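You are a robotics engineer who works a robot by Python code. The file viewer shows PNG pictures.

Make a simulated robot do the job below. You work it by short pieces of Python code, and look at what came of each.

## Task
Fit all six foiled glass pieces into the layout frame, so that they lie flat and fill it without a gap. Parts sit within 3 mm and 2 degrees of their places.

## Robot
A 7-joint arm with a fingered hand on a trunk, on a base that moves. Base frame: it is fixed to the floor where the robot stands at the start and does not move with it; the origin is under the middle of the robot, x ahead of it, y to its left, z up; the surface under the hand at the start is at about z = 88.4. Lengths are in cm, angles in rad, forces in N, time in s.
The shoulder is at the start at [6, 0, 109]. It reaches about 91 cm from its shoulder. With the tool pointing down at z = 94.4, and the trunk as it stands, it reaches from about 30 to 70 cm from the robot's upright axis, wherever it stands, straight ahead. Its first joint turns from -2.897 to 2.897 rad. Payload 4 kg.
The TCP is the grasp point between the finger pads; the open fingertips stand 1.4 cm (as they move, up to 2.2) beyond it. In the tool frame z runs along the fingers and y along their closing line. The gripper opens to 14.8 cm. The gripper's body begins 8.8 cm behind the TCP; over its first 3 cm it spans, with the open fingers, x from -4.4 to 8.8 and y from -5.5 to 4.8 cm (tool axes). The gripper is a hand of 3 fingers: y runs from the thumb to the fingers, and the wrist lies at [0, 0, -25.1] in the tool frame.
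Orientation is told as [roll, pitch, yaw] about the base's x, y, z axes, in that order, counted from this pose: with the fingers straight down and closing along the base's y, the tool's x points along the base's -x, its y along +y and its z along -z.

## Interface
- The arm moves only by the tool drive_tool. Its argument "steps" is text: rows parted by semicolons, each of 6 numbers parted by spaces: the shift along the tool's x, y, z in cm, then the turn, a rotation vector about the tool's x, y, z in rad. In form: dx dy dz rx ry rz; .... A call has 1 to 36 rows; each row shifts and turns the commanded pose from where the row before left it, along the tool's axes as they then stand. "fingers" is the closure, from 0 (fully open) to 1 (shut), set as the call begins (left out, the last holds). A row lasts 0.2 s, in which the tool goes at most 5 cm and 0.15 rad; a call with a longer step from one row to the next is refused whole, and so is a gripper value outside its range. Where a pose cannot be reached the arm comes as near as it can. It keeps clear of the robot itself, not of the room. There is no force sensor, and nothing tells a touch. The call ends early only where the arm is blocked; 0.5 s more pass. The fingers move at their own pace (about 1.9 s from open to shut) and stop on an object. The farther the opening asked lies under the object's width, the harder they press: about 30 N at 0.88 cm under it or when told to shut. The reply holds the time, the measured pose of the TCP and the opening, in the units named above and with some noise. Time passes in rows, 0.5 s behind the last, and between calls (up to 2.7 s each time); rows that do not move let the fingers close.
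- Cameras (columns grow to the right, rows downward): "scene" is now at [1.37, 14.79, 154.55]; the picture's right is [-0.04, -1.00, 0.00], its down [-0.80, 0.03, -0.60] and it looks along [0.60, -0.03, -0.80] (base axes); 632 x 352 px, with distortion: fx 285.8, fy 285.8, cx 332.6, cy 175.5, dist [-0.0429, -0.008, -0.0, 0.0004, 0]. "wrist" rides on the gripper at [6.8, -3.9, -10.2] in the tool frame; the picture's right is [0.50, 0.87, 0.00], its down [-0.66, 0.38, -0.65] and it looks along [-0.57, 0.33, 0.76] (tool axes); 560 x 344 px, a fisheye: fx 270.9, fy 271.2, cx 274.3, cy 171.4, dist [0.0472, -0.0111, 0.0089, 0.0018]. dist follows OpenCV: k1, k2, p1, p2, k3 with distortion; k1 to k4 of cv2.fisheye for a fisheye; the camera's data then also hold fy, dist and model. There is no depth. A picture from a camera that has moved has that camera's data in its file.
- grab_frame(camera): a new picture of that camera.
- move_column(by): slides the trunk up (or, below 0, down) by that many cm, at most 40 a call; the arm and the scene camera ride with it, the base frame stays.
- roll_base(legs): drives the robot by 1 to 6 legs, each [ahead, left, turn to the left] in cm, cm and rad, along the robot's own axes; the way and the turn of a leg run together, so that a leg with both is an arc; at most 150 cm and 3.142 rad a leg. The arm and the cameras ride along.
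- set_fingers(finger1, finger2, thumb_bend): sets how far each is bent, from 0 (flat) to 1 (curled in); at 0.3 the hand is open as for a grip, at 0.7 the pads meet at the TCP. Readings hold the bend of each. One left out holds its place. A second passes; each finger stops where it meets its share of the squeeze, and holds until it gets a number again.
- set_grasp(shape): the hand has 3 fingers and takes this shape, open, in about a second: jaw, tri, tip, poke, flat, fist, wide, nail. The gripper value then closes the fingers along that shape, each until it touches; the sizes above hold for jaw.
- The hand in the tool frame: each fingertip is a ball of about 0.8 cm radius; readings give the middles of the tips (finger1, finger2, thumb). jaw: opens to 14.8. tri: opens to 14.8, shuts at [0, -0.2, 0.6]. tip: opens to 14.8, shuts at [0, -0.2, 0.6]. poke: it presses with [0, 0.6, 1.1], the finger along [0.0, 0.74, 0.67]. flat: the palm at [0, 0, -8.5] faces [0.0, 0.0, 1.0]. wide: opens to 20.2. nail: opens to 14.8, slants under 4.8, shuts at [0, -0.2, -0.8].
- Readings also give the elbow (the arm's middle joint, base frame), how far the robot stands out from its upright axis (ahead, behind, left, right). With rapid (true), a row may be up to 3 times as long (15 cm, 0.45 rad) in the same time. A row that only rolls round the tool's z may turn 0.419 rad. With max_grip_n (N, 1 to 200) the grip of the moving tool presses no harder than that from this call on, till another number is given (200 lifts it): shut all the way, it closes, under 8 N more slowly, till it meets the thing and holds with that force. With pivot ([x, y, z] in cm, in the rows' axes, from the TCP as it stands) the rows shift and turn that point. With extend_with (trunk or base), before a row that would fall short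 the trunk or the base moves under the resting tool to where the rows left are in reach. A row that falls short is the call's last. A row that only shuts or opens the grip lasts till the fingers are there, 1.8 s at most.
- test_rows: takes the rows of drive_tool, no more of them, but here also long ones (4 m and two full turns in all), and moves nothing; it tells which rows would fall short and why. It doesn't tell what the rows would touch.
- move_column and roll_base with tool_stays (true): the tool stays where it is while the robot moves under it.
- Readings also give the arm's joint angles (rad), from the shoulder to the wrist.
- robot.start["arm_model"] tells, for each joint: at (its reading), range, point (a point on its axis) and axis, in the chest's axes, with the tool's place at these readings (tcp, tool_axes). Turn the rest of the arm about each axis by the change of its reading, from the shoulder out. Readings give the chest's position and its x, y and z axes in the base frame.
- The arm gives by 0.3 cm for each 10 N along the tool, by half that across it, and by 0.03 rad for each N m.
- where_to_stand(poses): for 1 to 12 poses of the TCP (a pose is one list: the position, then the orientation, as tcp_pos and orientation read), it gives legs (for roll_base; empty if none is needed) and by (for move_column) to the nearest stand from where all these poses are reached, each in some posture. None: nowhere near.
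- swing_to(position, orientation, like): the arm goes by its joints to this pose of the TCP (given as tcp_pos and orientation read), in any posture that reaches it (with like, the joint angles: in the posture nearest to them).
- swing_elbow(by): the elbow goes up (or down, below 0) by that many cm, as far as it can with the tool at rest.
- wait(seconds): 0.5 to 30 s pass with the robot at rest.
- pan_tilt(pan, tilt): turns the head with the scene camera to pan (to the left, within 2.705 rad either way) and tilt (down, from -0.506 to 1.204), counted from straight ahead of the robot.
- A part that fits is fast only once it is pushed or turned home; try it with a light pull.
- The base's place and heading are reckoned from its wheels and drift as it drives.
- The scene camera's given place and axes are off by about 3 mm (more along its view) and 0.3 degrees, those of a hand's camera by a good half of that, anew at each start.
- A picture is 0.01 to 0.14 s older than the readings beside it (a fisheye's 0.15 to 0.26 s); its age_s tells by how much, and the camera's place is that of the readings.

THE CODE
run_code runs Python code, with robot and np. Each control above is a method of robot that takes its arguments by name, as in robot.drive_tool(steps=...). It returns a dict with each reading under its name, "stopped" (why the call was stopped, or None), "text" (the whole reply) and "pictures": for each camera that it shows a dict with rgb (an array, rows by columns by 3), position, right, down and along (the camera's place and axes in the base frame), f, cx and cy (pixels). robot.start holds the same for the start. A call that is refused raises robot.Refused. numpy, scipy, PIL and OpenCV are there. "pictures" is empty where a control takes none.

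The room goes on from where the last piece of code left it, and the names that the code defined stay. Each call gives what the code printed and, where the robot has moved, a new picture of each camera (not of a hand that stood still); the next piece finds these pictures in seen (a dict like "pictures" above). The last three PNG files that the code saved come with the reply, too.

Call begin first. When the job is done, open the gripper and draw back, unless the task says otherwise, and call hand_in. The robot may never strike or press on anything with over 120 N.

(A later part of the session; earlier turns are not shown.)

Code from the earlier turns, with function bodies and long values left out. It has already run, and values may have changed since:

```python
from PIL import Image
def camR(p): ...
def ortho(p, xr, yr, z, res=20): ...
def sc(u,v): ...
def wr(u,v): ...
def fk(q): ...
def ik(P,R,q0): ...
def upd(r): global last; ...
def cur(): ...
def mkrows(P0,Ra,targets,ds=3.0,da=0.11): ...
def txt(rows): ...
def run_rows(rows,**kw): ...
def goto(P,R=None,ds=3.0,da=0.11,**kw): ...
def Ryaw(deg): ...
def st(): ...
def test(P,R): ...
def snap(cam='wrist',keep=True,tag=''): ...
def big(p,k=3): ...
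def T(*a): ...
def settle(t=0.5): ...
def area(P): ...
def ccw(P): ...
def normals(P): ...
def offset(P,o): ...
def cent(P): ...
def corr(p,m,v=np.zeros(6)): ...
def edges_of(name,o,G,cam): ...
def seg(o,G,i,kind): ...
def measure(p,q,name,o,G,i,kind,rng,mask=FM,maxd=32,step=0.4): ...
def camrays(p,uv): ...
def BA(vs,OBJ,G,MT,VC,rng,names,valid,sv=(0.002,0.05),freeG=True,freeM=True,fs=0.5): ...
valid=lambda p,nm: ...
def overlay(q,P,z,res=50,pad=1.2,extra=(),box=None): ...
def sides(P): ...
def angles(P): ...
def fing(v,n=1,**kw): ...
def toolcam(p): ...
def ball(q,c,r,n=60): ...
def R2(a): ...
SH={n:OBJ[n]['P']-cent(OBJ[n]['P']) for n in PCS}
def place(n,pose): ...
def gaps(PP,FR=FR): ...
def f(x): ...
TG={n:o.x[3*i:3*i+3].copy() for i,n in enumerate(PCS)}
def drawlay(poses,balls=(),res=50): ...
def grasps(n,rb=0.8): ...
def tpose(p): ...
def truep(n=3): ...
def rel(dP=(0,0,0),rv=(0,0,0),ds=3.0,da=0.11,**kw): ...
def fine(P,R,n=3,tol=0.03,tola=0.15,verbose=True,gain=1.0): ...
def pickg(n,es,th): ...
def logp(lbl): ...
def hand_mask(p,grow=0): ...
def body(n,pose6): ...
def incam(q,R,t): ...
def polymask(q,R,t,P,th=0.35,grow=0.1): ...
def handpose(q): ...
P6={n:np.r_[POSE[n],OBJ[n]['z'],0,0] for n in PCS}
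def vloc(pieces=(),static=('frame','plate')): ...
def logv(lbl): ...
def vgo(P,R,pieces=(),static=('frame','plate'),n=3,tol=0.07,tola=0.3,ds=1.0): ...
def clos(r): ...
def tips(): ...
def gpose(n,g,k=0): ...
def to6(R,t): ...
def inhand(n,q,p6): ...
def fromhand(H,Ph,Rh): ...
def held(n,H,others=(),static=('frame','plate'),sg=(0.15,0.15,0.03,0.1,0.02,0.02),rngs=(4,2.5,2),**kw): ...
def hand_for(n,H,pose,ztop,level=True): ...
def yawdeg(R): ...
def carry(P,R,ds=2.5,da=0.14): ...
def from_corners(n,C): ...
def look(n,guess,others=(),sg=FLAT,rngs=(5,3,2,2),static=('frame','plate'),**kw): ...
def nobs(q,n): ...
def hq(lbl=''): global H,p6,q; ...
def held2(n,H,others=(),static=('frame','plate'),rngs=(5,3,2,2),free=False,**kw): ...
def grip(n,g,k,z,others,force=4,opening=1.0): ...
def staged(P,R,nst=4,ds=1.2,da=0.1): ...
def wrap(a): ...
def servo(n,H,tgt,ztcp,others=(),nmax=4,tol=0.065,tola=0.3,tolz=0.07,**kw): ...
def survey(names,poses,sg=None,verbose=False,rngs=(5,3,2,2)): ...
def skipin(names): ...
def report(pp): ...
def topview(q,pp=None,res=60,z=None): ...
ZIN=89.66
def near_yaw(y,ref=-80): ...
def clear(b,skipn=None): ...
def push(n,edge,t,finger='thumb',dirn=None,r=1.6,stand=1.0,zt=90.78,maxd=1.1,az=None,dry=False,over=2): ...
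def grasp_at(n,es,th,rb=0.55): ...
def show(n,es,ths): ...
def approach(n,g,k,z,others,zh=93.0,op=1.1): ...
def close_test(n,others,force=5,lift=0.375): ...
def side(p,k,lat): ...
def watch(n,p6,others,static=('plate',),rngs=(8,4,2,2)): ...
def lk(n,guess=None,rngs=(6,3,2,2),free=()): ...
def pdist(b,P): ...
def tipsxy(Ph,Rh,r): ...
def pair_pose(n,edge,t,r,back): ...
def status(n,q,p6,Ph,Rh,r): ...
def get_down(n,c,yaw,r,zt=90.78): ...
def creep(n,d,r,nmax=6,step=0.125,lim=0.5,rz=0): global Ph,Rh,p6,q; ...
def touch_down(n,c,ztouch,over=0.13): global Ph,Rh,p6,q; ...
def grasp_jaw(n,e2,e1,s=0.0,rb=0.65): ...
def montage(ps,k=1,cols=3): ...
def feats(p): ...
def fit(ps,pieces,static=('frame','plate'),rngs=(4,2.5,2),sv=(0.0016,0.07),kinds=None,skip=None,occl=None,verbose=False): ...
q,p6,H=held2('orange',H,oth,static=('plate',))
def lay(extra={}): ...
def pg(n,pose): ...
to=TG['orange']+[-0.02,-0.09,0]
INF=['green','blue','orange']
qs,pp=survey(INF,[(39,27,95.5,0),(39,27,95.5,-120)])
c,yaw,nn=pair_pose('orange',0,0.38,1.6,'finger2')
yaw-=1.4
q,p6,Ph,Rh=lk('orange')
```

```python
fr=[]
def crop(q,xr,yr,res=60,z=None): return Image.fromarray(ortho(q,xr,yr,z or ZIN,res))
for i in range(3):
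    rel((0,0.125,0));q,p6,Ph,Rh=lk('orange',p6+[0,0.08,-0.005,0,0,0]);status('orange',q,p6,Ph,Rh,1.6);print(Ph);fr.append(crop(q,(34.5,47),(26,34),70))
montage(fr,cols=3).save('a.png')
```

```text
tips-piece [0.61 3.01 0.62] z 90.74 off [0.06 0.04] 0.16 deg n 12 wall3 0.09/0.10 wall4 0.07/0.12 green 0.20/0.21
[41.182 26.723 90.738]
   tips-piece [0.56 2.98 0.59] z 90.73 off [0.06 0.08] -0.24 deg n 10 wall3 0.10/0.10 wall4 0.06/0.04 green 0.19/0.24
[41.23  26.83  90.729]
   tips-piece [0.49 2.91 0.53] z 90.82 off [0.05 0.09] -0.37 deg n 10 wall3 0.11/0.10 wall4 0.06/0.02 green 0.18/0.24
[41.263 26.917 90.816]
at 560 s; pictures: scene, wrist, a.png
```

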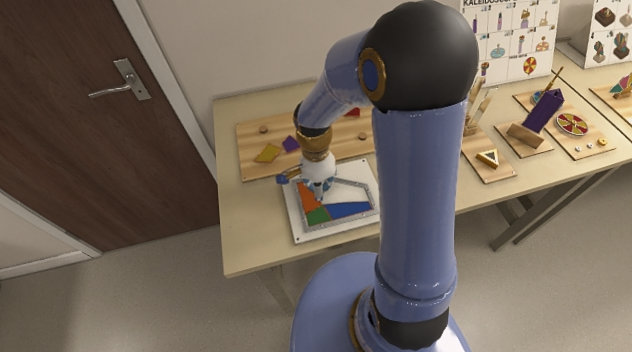

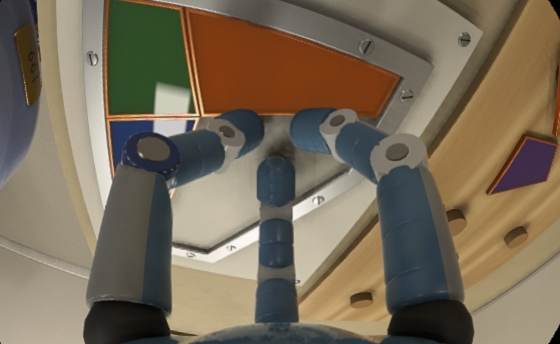

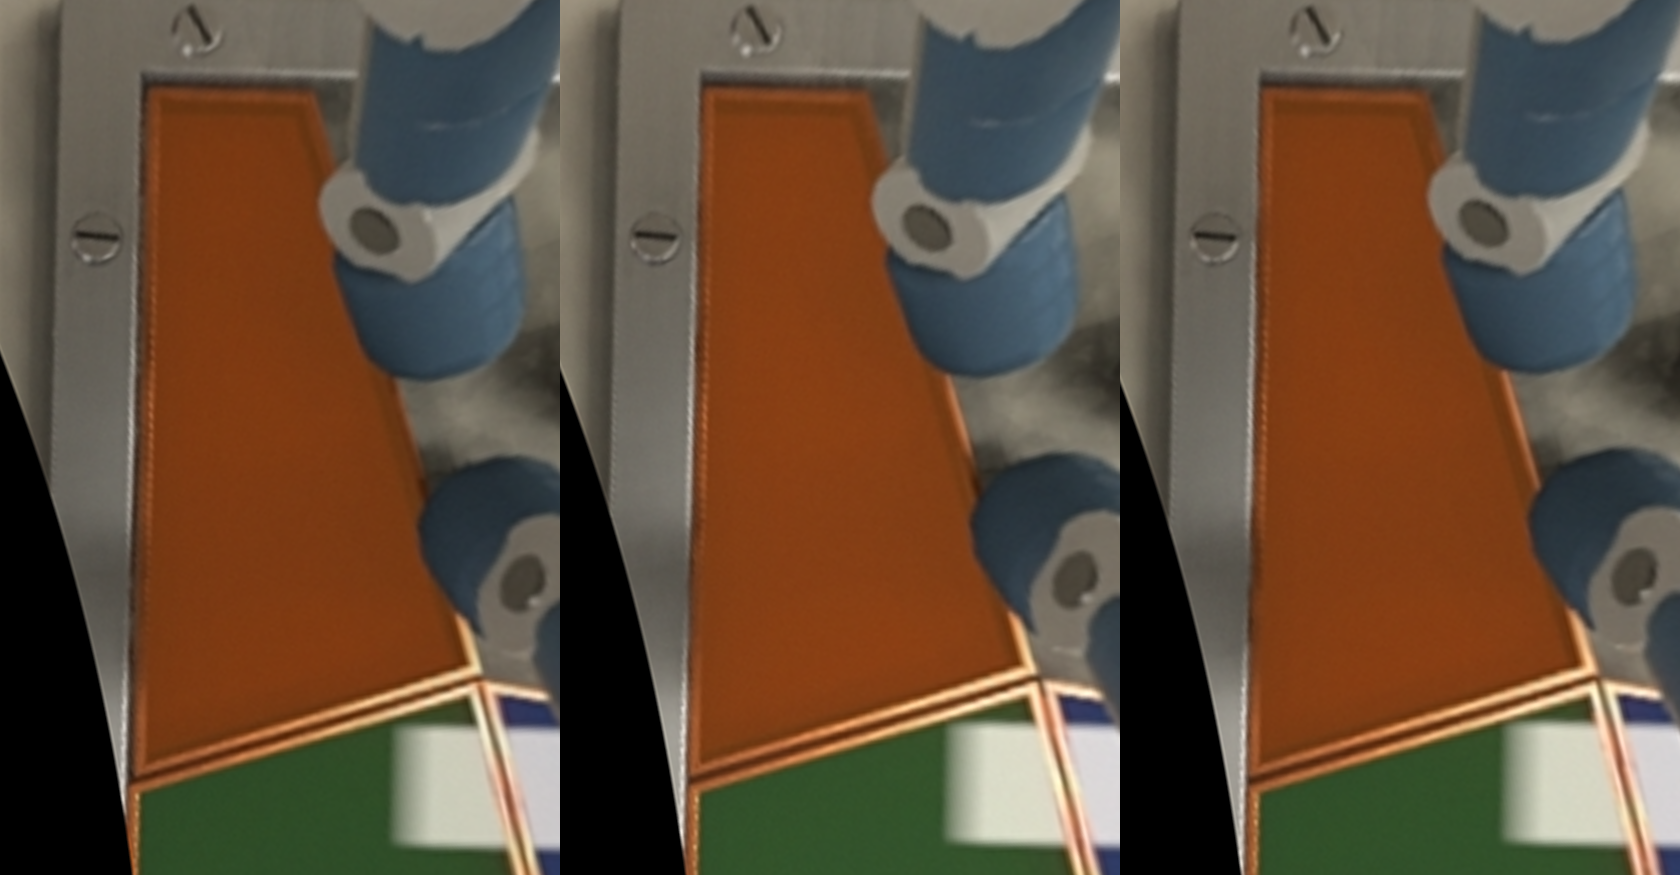

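```python
P6['orange'][:3]=TG['orange']+[0.0,0.12,0]
rel((0,-0.5,0),ds=0.25);rel((0,0,2.5),ds=0.8);fing(clos(1.3),2)
c,yaw,nn=pair_pose('purple',2,0.48,1.3,'finger2');print(c,yaw,nn)
carry(np.r_[c+nn*0.6,93.2],Ryaw(yaw));settle()
q,p6=look('purple',P6['purple'],['yellow'],static=('plate',));print(nobs(q,'purple'),p6-P6['purple'])
rel(np.r_[c+nn*0.6,91.2]-handpose(q)[0],ds=0.5)
Pt,Rt,q=vgo(np.r_[c+nn*0.6,90.45],Ryaw(yaw),['purple','yellow'],('plate',),n=2,ds=0.25)
big(q).save('a.png')
```

```text
[56.571 29.405] -198.92245422609554 [-0.981 -0.192]
  look purple [60.311 30.305] yaw 0.04 z 89.32 tilt [-0.  0.] | hand [55.938 29.368 93.218] -198.93 fit 0.10
{(1, 'in'): 14, (1, 'top'): 15, (2, 'in'): 18, (2, 'top'): 20, (3, 'in'): 17, (3, 'top'): 17} [ 0.006  0.001  0.001  0.001 -0.     0.   ]
  err [ 0.032  0.037 -0.732] [ 0.318  0.161 -0.029] fit 0.18
  err [-0.028 -0.062 -0.053] [-0.409 -0.188 -0.027] fit 0.15
  err [-0.031 -0.059 -0.018] [0.181 0.194 0.037] fit 0.18
at 571 s; pictures: scene, wrist, a.png
```

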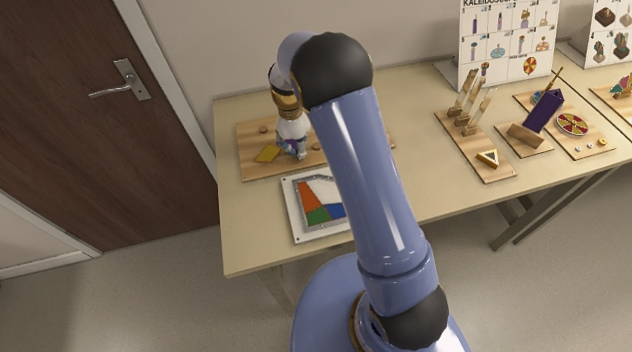

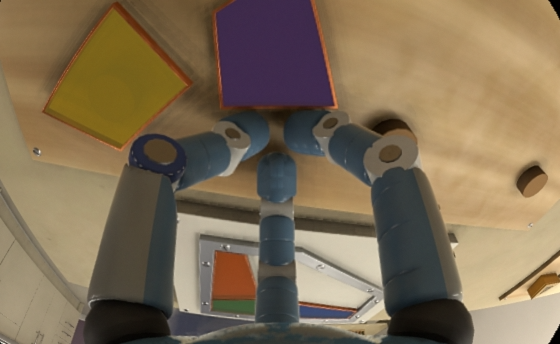

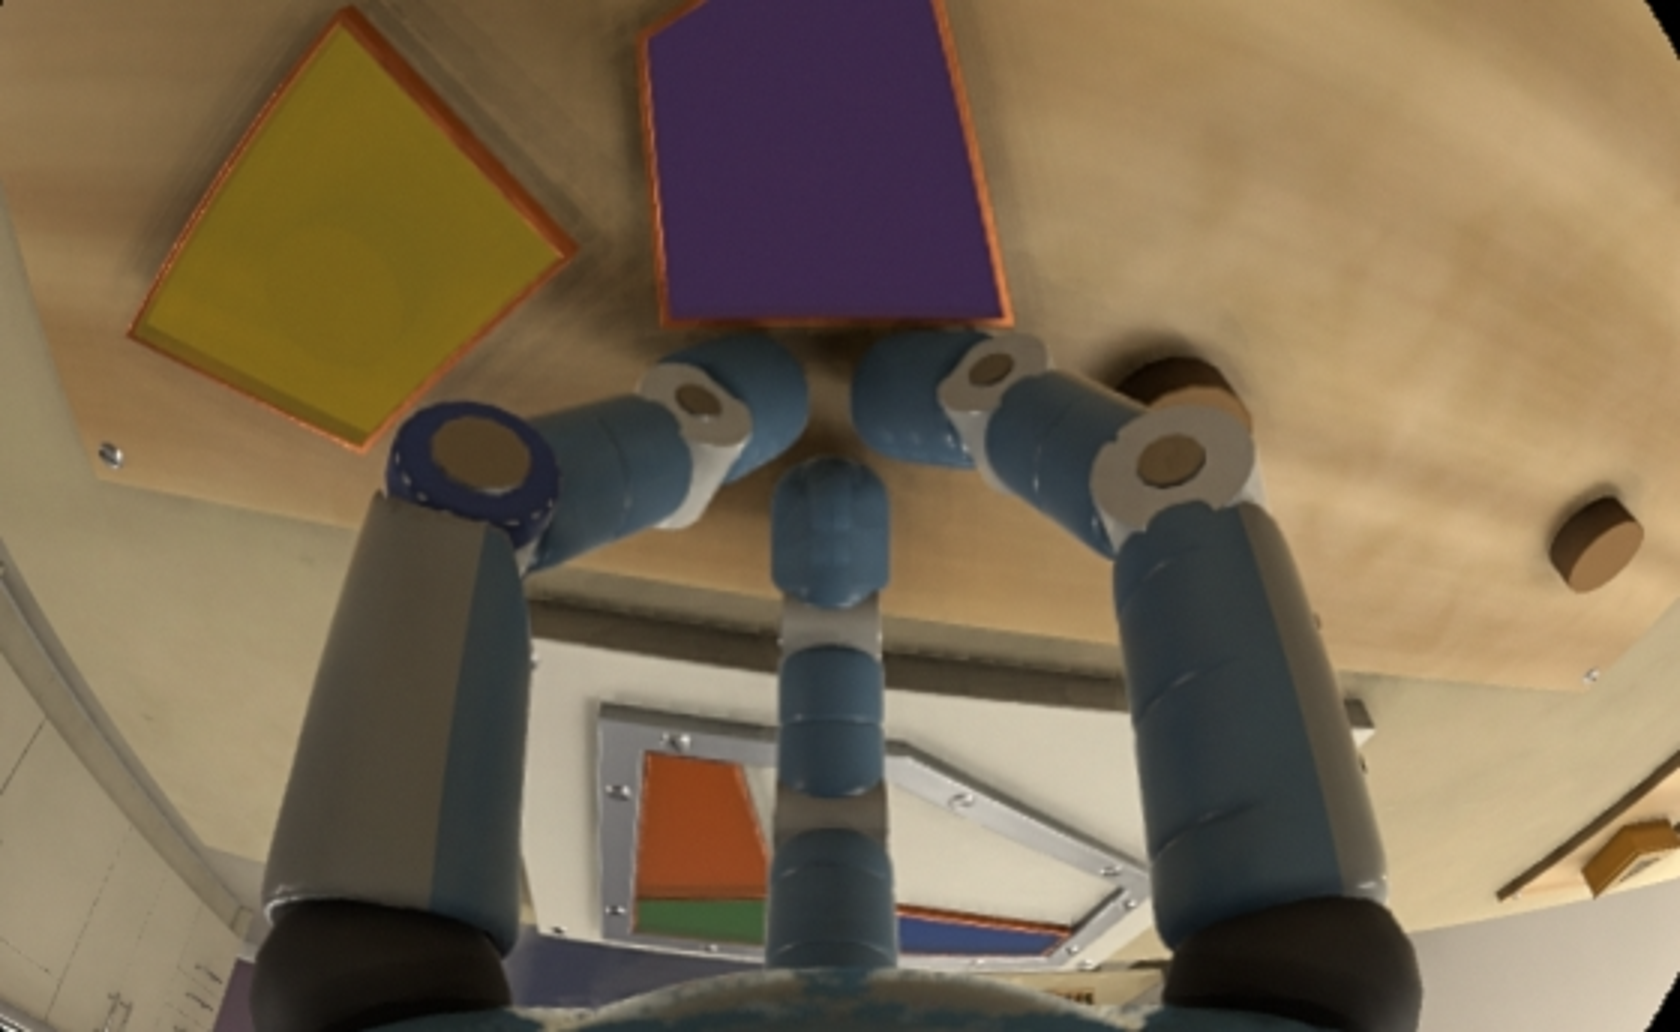

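```python
print(P6); print(c,nn,yaw)
print(tips())
```

```text
{'yellow': array([57.986, 37.576,  0.   , 90.303,  0.   ,  0.   ]), 'orange': array([40.678, 30.209,  1.513, 89.66 ,  0.   ,  0.   ]), 'blue': array([34.153, 21.46 ,  3.128, 89.66 ,  0.   ,  0.   ]), 'red': array([67.669,  8.486,  0.   , 90.329,  0.   ,  0.   ]), 'green': array([34.308, 29.179,  2.802, 89.66 ,  0.   ,  0.   ]), 'purple': array([60.305, 30.305,  0.   , 89.322,  0.   ,  0.   ])}
[56.571 29.405] [-0.981 -0.192] -198.92245422609554
w 1.05 bend [0.68, 0.68, 0.67] r [1.29  1.221 1.261] z [0.63 0.61 0.6 ]
None
at 571 s; pictures: none, as the robot has not moved
```

```python
for n in SH: print(n, SH[n].round(2).tolist(), sides(SH[n]).round(2))
p=snap(keep=False);big(p).save('a.png')
s=robot.grab_frame(camera='scene')['pictures']['scene']
from PIL import Image
Image.fromarray(s['rgb']).resize((1264,704),Image.LANCZOS).save('b.png')
```

```text
yellow [[-1.5, 4.62], [-3.46, -0.25], [0.7, -4.14], [4.03, -0.66]] [5.25 5.69 4.82 7.64]
orange [[-3.16, 3.05], [-0.33, -5.07], [2.05, -4.98], [1.69, 4.78]] [8.6  2.39 9.76 5.15]
blue [[-0.59, 6.19], [-2.26, -0.59], [-3.1, -5.76], [2.09, -4.43], [2.22, 6.16]] [ 6.98  5.24  5.36 10.6   2.81]
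red [[-3.2, -1.82], [-0.05, -3.07], [3.5, -2.57], [-0.33, 5.3]] [3.39 3.59 8.75 7.67]
green [[-3.5, 0.9], [-0.42, -3.33], [3.0, -2.22], [0.99, 3.84]] [5.23 3.6  6.39 5.36]
purple [[4.12, -0.36], [1.4, 2.81], [-3.13, 1.99], [-2.04, -3.57]] [4.18 4.6  5.67 6.95]
at 571 s; pictures: a.png, b.png
```

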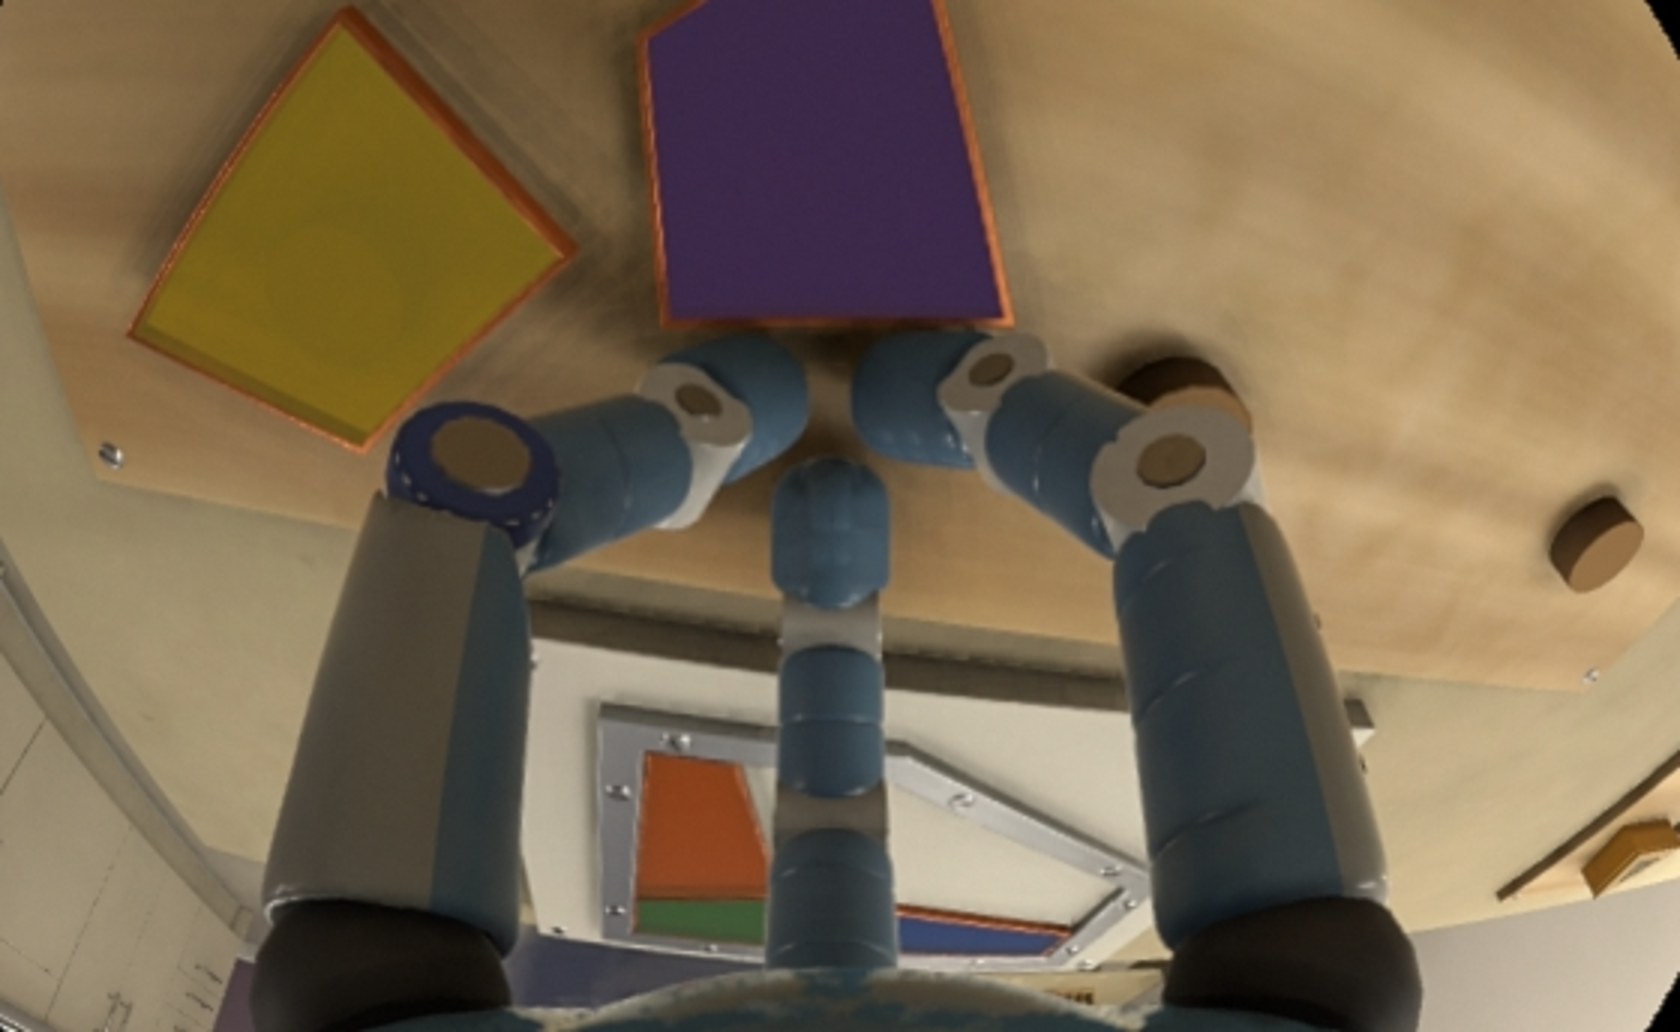

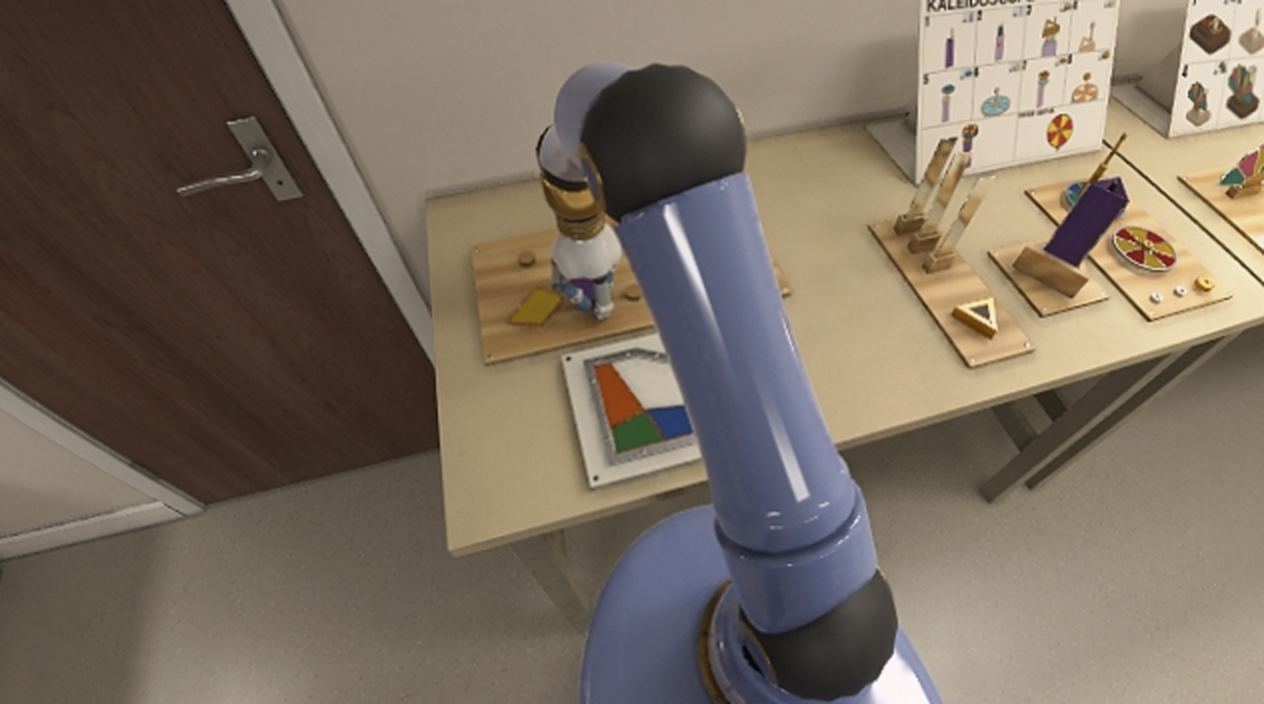

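```python
z0=cur()[0][2];print(cur()[0])
rel((2.2,0.1,0),ds=0.3);settle();print(cur()[0]);tips()
g0=P6['purple'].copy();g0[0]+=1.65
q,p6=look('purple',g0,['yellow'],static=('plate','frame'),rngs=(10,5,3,2),skip=skipin(INF));print(nobs(q,'purple'))
big(q).save('a.png')
```

```text
[56.   29.3  90.53]
[58.19 29.31 90.61]
w 1.05 bend [0.68, 0.68, 0.67] r [1.29  1.221 1.261] z [0.63 0.61 0.6 ]
  look purple [61.944 30.442] yaw -1.98 z 89.32 tilt [-0.  0.] | hand [58.209 29.407 90.484] -198.98 fit 0.18
{(0, 'in'): 4, (0, 'bot'): 4, (1, 'in'): 14, (1, 'top'): 15, (2, 'in'): 3, (3, 'in'): 20, (3, 'top'): 20}
at 574 s; pictures: scene, wrist, a.png
```

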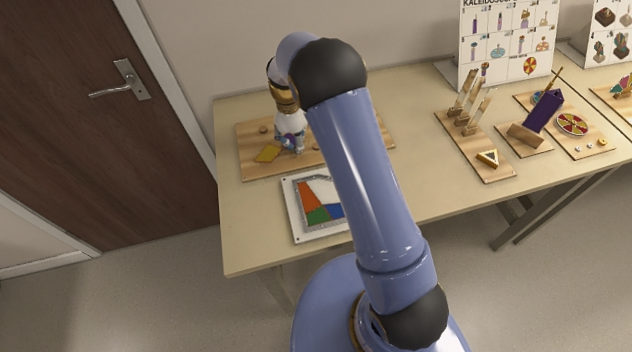

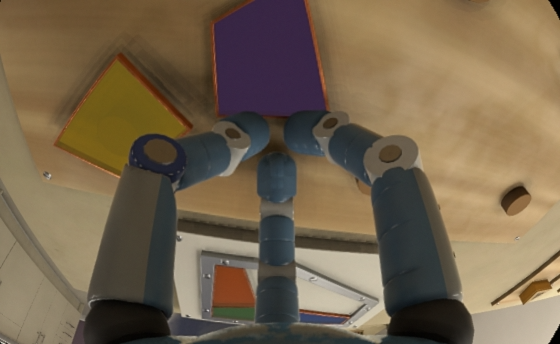

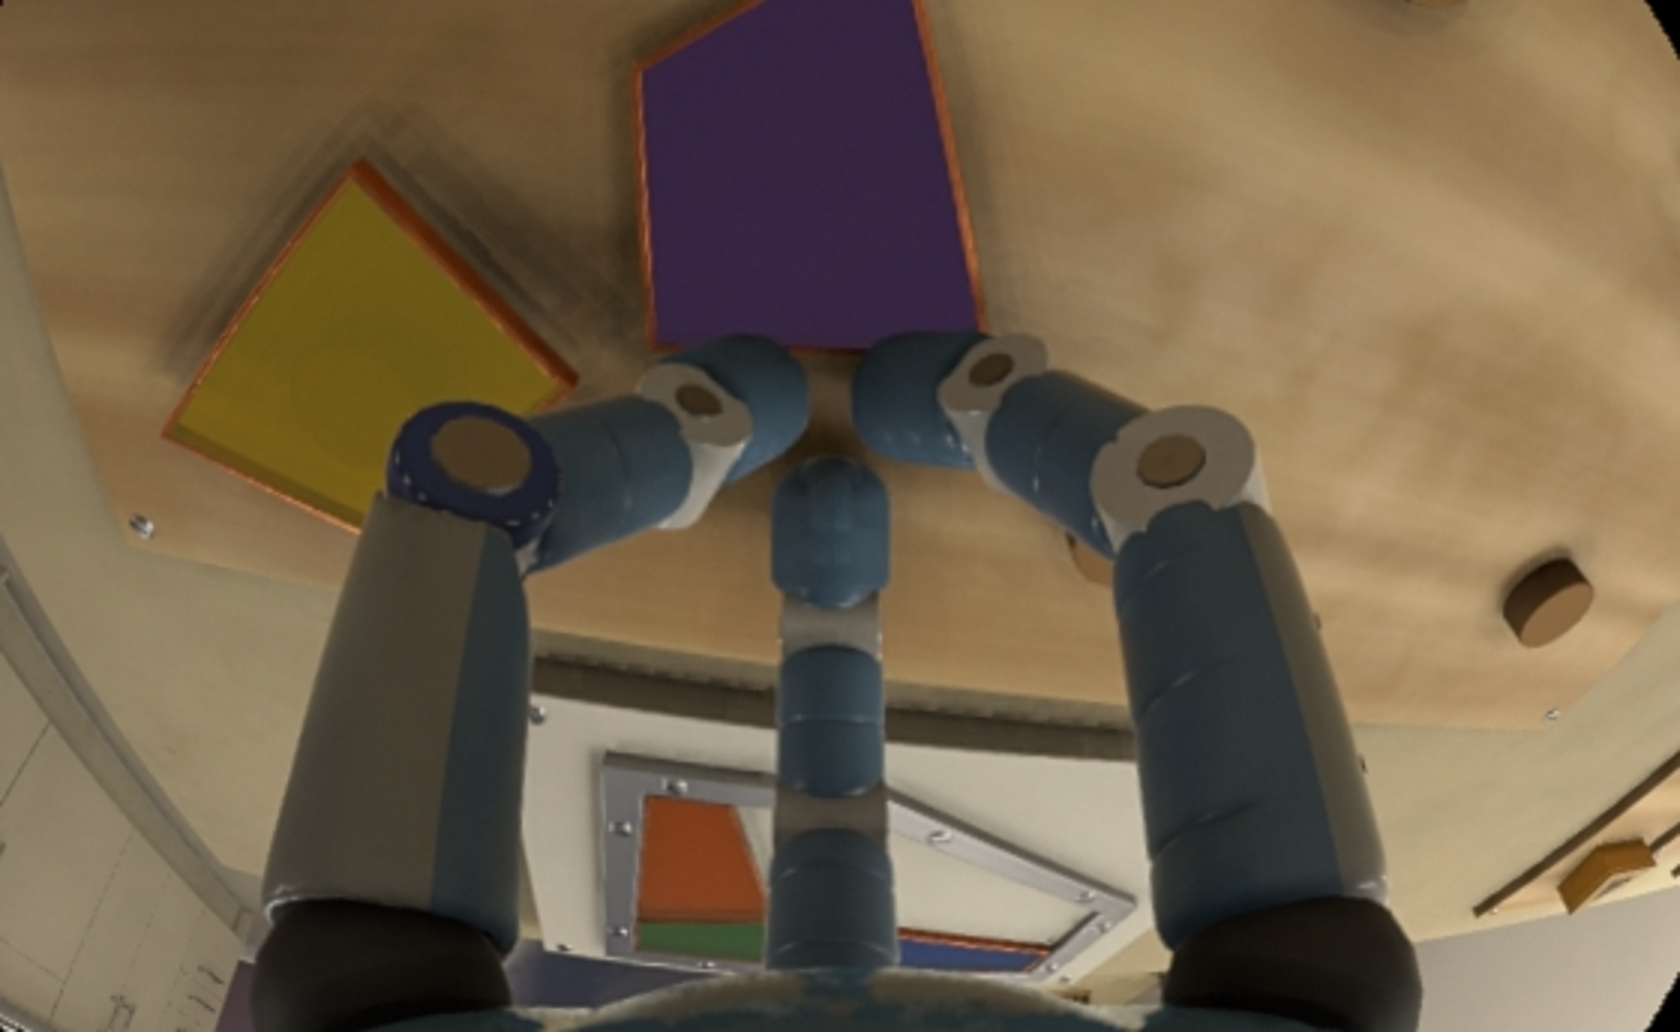

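```python
P6['purple']=p6.copy()
rel((2.2,0.1,-0.03),ds=0.3);settle();print(cur()[0])
g0=P6['purple'].copy();g0[0]+=2.2;g0[1]+=0.1
q,p6=look('purple',g0,['yellow'],static=('plate','frame'),rngs=(10,5,3,2),skip=skipin(INF));print(nobs(q,'purple'));P6['purple']=p6.copy()
rel((-0.5,-0.1,0),ds=0.3);rel((0,0,3.5),ds=0.8)
for th in (70,74,78,82,86,90):
    g=grasp_at('purple',(1,2,3),th);print({k:np.round(v,2) for k,v in g.items()})
    print([ (gpose('purple',g,k)[0].round(2),round(near_yaw(gpose('purple',g,k)[1]),1)) for k in range(3)])
```

```text
[60.5  29.4  90.52]
  look purple [64.161 30.705] yaw -1.13 z 89.32 tilt [-0.  0.] | hand [60.447 29.471 90.474] -198.93 fit 0.16
{(0, 'in'): 4, (0, 'bot'): 4, (1, 'in'): 14, (1, 'top'): 15, (2, 'in'): 3, (3, 'in'): 20, (3, 'top'): 20}
{'th': np.int64(70), 'es': array([1, 2, 3]), 'c': array([-0.12,  0.3 ]), 'r': np.float64(3.18), 'dev': array([-30.2 ,  -1.08,  12.49]), 't': array([0.34, 2.18, 4.18]), 'rest': array([4.26, 3.49, 2.77]), 'bc': array([0.26, 0.35, 0.4 ])}
[(array([64.04, 31.01]), np.float64(-201.1)), (array([64.04, 31.01]), np.float64(-81.1)), (array([64.04, 31.01]), np.float64(38.9))]
{'th': np.int64(74), 'es': array([1, 2, 3]), 'c': array([-0.13,  0.21]), 'r': np.float64(3.16), 'dev': array([-26.2 ,   2.92,  16.49]), 't': array([0.57, 2.48, 4.34]), 'rest': array([4.03, 3.19, 2.61]), 'bc': array([0.28, 0.35, 0.38])}
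[(array([64.03, 30.92]), np.float64(-197.1)), (array([64.03, 30.92]), np.float64(-77.1)), (array([64.03, 30.92]), np.float64(42.9))]
{'th': np.int64(78), 'es': array([1, 2, 3]), 'c': array([-0.14,  0.13]), 'r': np.float64(3.15), 'dev': array([-22.2 ,   6.92,  20.49]), 't': array([0.79, 2.79, 4.5 ]), 'rest': array([3.8 , 2.88, 2.45]), 'bc': array([0.3 , 0.34, 0.36])}
[(array([64.03, 30.83]), np.float64(-193.1)), (array([64.03, 30.83]), np.float64(-73.1)), (array([64.03, 30.83]), np.float64(46.9))]
{'th': np.int64(82), 'es': array([1, 2, 3]), 'c': array([-0.14,  0.04]), 'r': np.float64(3.16), 'dev': array([-18.2 ,  10.92,  24.49]), 't': array([1.02, 3.09, 4.66]), 'rest': array([3.58, 2.58, 2.29]), 'bc': array([0.32, 0.33, 0.35])}
[(array([64.02, 30.74]), np.float64(-189.1)), (array([64.02, 30.74]), np.float64(-69.1)), (array([64.02, 30.74]), np.float64(50.9))]
{'th': np.int64(86), 'es': array([1, 2, 3]), 'c': array([-0.15, -0.05]), 'r': np.float64(3.19), 'dev': array([-14.2 ,  14.92,  28.49]), 't': array([1.25, 3.4 , 4.82]), 'rest': array([3.35, 2.27, 2.13]), 'bc': array([0.34, 0.32, 0.33])}
[(array([64.01, 30.66]), np.float64(-185.1)), (array([64.01, 30.66]), np.float64(-65.1)), (array([64.01, 30.66]), np.float64(54.9))]
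{'th': np.int64(90), 'es': array([1, 2, 3]), 'c': array([-0.16, -0.14]), 'r': np.float64(3.23), 'dev': array([-10.2 ,  18.92,  32.49]), 't': array([1.48, 3.71, 4.99]), 'rest': array([3.12, 1.96, 1.96]), 'bc': array([0.36, 0.31, 0.32])}
[(array([64.  , 30.56]), np.float64(-181.1)), (array([64.  , 30.56]), np.float64(-61.1)), (array([64.  , 30.56]), np.float64(58.9))]
at 578 s; pictures: scene, wrist
```

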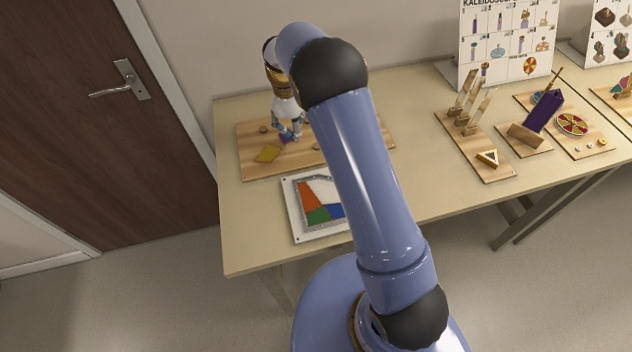

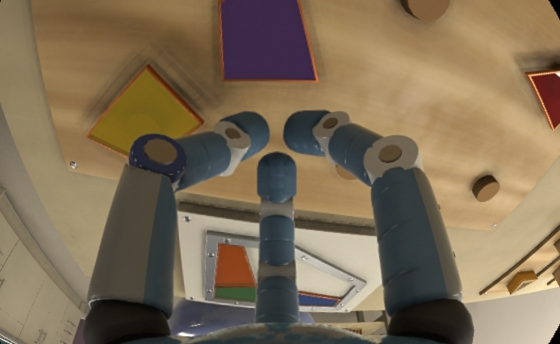

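```python
for th in (40,45,50,55,60,65):
    g=grasp_at('purple',(0,2,3),th);print({k:np.round(v,2).tolist() for k,v in g.items()})
for es,ths in (((2,3,1),(250,255,260,265)),((2,3,0),(10,15,20))):
    pass
print('green grip that worked:')
for nm in ['gg','g_green','G']:
    if nm in globals(): print(nm,globals()[nm])
print(np.degrees(np.arctan2(normals(SH['green'])[:,1],normals(SH['green'])[:,0]))%360)
def area(P): return 0.5*abs(np.dot(P[:,0],np.roll(P[:,1],-1))-np.dot(P[:,1],np.roll(P[:,0],-1)))
print({n:round(area(SH[n]),1) for n in SH})
for n in TG: print(n,place(n,TG[n]).round(2).tolist())
```

```text
{'th': 40, 'es': [0, 2, 3], 'c': [-0.36, 0.4], 'r': 3.45, 'dev': [-0.7, -31.08, -17.51], 't': [3.46, 0.32, 2.28], 'rest': [0.72, 5.35, 4.67], 'bc': [0.34, 0.21, 0.45]}
{'th': 45, 'es': [0, 2, 3], 'c': [-0.29, 0.44], 'r': 3.38, 'dev': [4.3, -26.08, -12.51], 't': [3.74, 0.58, 2.67], 'rest': [0.44, 5.09, 4.28], 'bc': [0.31, 0.22, 0.46]}
{'th': 50, 'es': [0, 2, 3], 'c': [-0.22, 0.48], 'r': 3.34, 'dev': [9.3, -21.08, -7.51], 't': [4.01, 0.84, 3.05], 'rest': [0.17, 4.83, 3.9], 'bc': [0.28, 0.25, 0.48]}
{'th': 55, 'es': [0, 2, 3], 'c': [-0.16, 0.52], 'r': 3.32, 'dev': [14.3, -16.08, -2.51], 't': [4.28, 1.09, 3.42], 'rest': [-0.1, 4.58, 3.53], 'bc': [0.24, 0.27, 0.48]}
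{'th': 60, 'es': [0, 2, 3], 'c': [-0.09, 0.57], 'r': 3.32, 'dev': [19.3, -11.08, 2.49], 't': [4.55, 1.35, 3.79], 'rest': [-0.37, 4.32, 3.16], 'bc': [0.22, 0.31, 0.48]}
{'th': 65, 'es': [0, 2, 3], 'c': [-0.02, 0.61], 'r': 3.35, 'dev': [24.3, -6.08, 7.49], 't': [4.82, 1.6, 4.16], 'rest': [-0.64, 4.07, 2.79], 'bc': [0.19, 0.34, 0.47]}
green grip that worked:
G {'fw': np.float64(0.20388830558145796), 'th': np.float64(0.2905468137289859), 'w': np.float64(1.1698767696192853)}
[216.015 287.937  18.378 123.315]
{'yellow': np.float64(32.3), 'orange': np.float64(33.8), 'blue': np.float64(45.7), 'red': np.float64(27.9), 'green': np.float64(25.5), 'purple': np.float64(27.2)}
yellow [[37.38, 27.07], [36.47, 21.91], [41.33, 18.96], [43.88, 23.05]]
orange [[37.45, 27.11], [45.72, 29.47], [45.76, 31.85], [36.01, 32.06]]
blue [[34.75, 15.16], [36.5, 21.91], [37.4, 27.08], [32.2, 25.81], [31.95, 15.22]]
red [[43.86, 23.03], [45.63, 25.92], [45.75, 29.51], [37.34, 27.09]]
green [[37.45, 27.06], [35.98, 32.08], [32.38, 32.19], [32.24, 25.8]]
purple [[34.74, 15.18], [38.92, 15.08], [41.34, 18.98], [36.48, 21.9]]
at 578 s; pictures: none, as the robot has not moved
```

```python
n='purple';g=grasp_at(n,(1,2,3),80)
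def gpose(n,g,k=0):
    a=P6[n][2];return P6[n][:2]+R2(a)@g['c'],near_yaw(g['th']+np.degrees(a)+90+120*k)
c,yaw=gpose(n,g,1);print(c,yaw)
rel((0,0,2),ds=1)
carry([c[0],c[1],94.5],Ryaw(yaw),ds=3);fing(clos(g['r']+1.0),2);settle()
q,p6=look(n,P6[n],['yellow'],static=('plate',),rngs=(8,4,2,2));print(nobs(q,n),p6[:3]-P6[n][:3])
big(q).save('a.png');overlay(q,place(n,p6[:3]),p6[3]).save('b.png')
```

```text
[64.021 30.789] -71.12771231859006
  look purple [64.115 30.656] yaw -1.20 z 89.32 tilt [-0.  0.] | hand [63.962 30.699 94.322] -71.02 fit 0.14
{(0, 'in'): 12, (0, 'top'): 14, (1, 'in'): 14, (1, 'bot'): 15, (2, 'in'): 17, (2, 'bot'): 17, (3, 'in'): 23, (3, 'top'): 25} [-0.046 -0.048 -0.001]
at 584 s; pictures: scene, wrist, a.png, b.png
```

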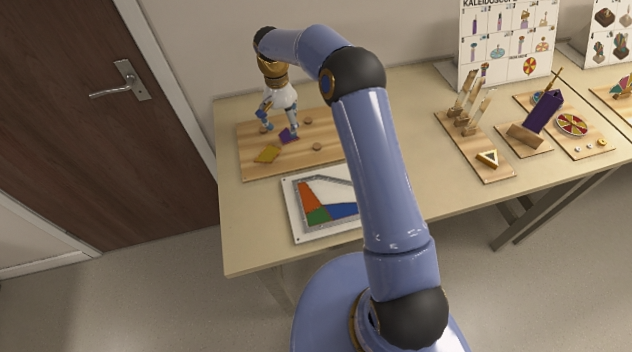

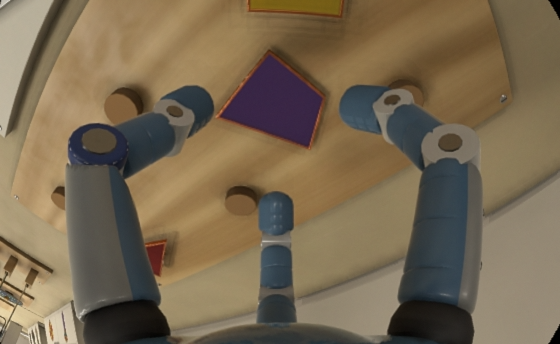

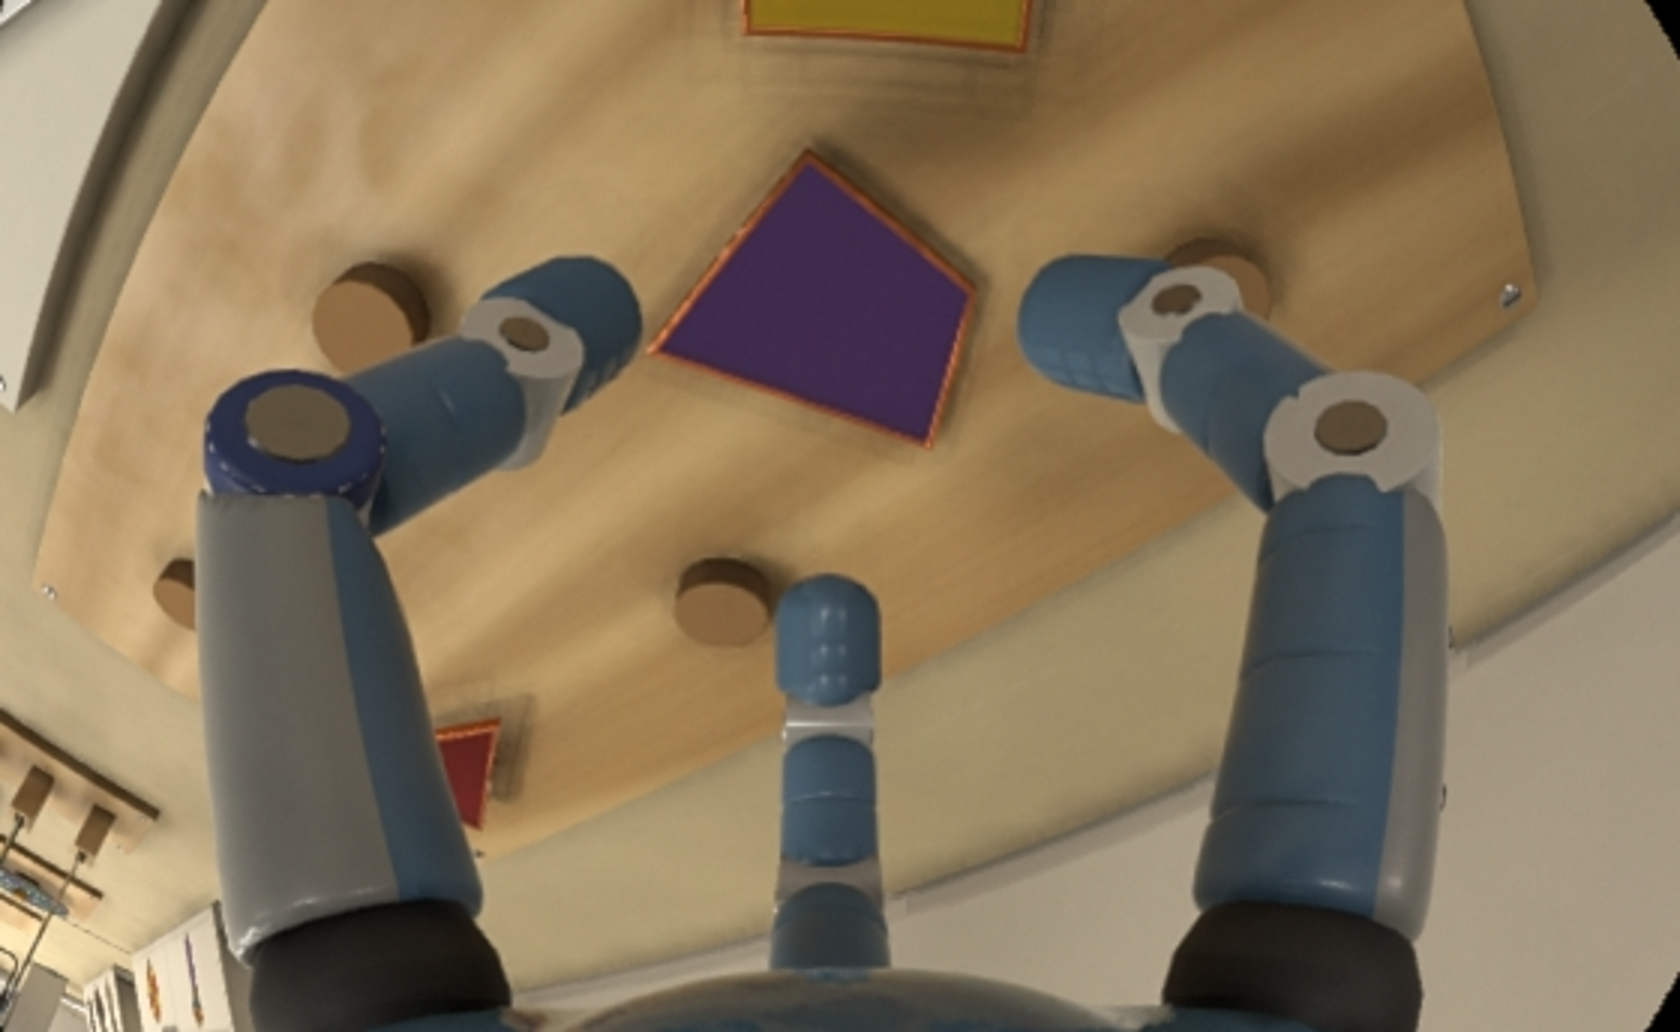

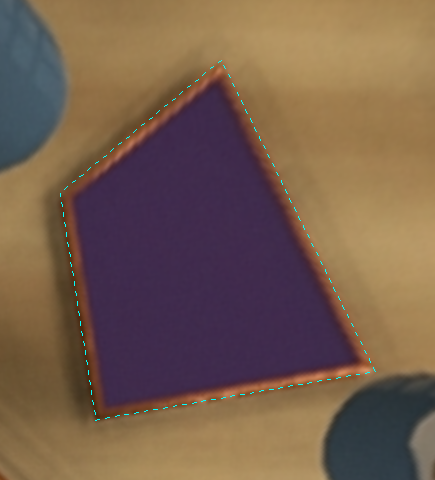

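```python
P6[n]=p6.copy()
c,yaw=gpose(n,g,1);z=90.40
Pt=handpose(q)[0];rel(np.r_[c,z+1.2]-Pt,ds=0.6);settle();Pt,Rt,q,m=vloc([n,'yellow'],('plate',));print(Pt,cur()[0]);rel(np.r_[c,z+0.2]-Pt,ds=0.4)
Pt,Rt,q=vgo([c[0],c[1],z],Ryaw(yaw),[n,'yellow'],('plate',),n=3);print(cur()[0]);tips()
big(q).save('a.png')
```

```text
[63.955 30.746 91.715] [63.94 30.78 91.85]
  err [ 0.074 -0.038 -0.204] [-0.118 -0.065 -0.098] fit 0.17
  err [-0.046 -0.013  0.028] [-0.128 -0.004 -0.174] fit 0.17
[64.   30.86 90.39]
w 6.72 bend [0.52, 0.52, 0.52] r [4.13  4.105 4.13 ] z [0.62 0.64 0.6 ]
at 589 s; pictures: scene, wrist, a.png
```

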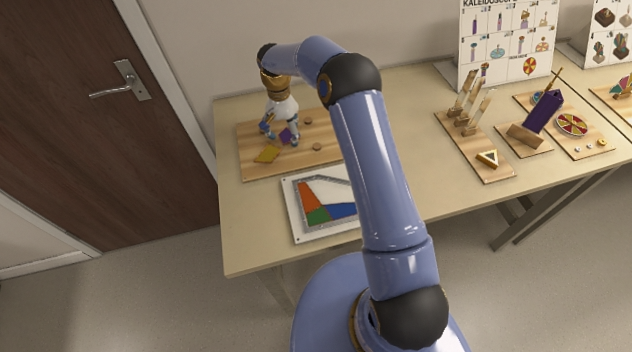

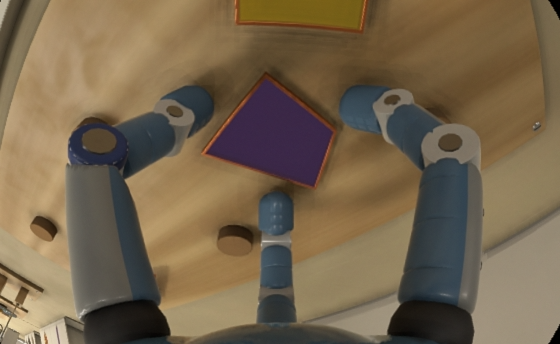

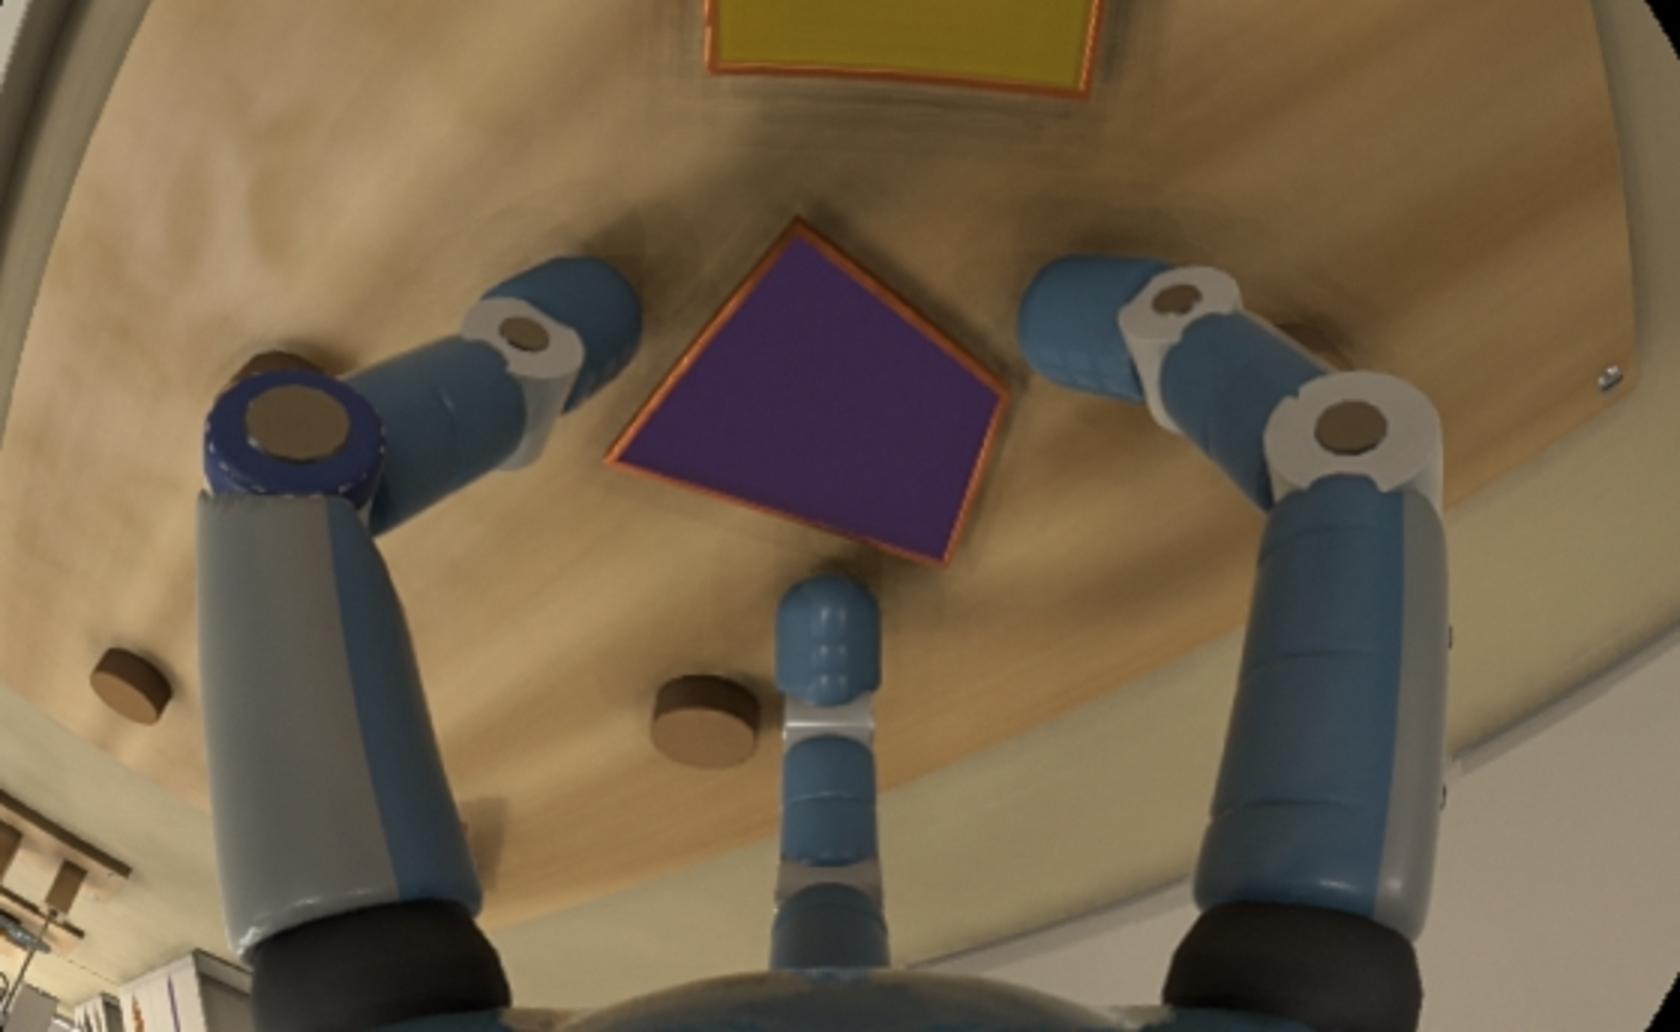

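```python
q,p6=watch(n,P6[n],['yellow'])
fing(1.0,1,max_grip_n=4);settle();tips()
q,p6=watch(n,p6,['yellow']);ims=[big(q)]
rel((0,0,0.3),ds=0.15);settle();g0=p6.copy();g0[3]+=0.3
q,p6=watch(n,g0,['yellow'])
settle(2);q,p6=watch(n,p6,['yellow']);tips()
big(q).save('a.png')
```

```text
t 588.7 purple [64.12  30.705] yaw -1.2 z 89.40 tilt [-0.3 -0. ] hand z 90.40 depth at tips [1.04 0.98 0.99] r [4.13 4.1  4.13] fit 0.13 n 141
w 3.87 bend [0.59, 0.59, 0.61] r [2.842 2.869 2.31 ] z [0.54 0.62 0.45]
  t 590.9 purple [64.3   30.776] yaw -1.1 z 89.38 tilt [-0.4 -0. ] hand z 90.47 depth at tips [1.12 1.07 1.09] r [2.84 2.87 2.31] fit 0.24 n 67
  t 592.1 purple [64.315 30.811] yaw -0.7 z 89.52 tilt [0.  0.1] hand z 90.59 depth at tips [1.08 1.07 1.07] r [2.77 2.87 2.31] fit 0.21 n 67
  t 594.1 purple [64.334 30.801] yaw -0.6 z 89.47 tilt [-0.2 -0.1] hand z 90.59 depth at tips [1.13 1.09 1.12] r [2.77 2.87 2.31] fit 0.21 n 67
w 3.81 bend [0.59, 0.59, 0.61] r [2.774 2.869 2.31 ] z [0.61 0.62 0.45]
at 594 s; pictures: scene, wrist, a.png
```

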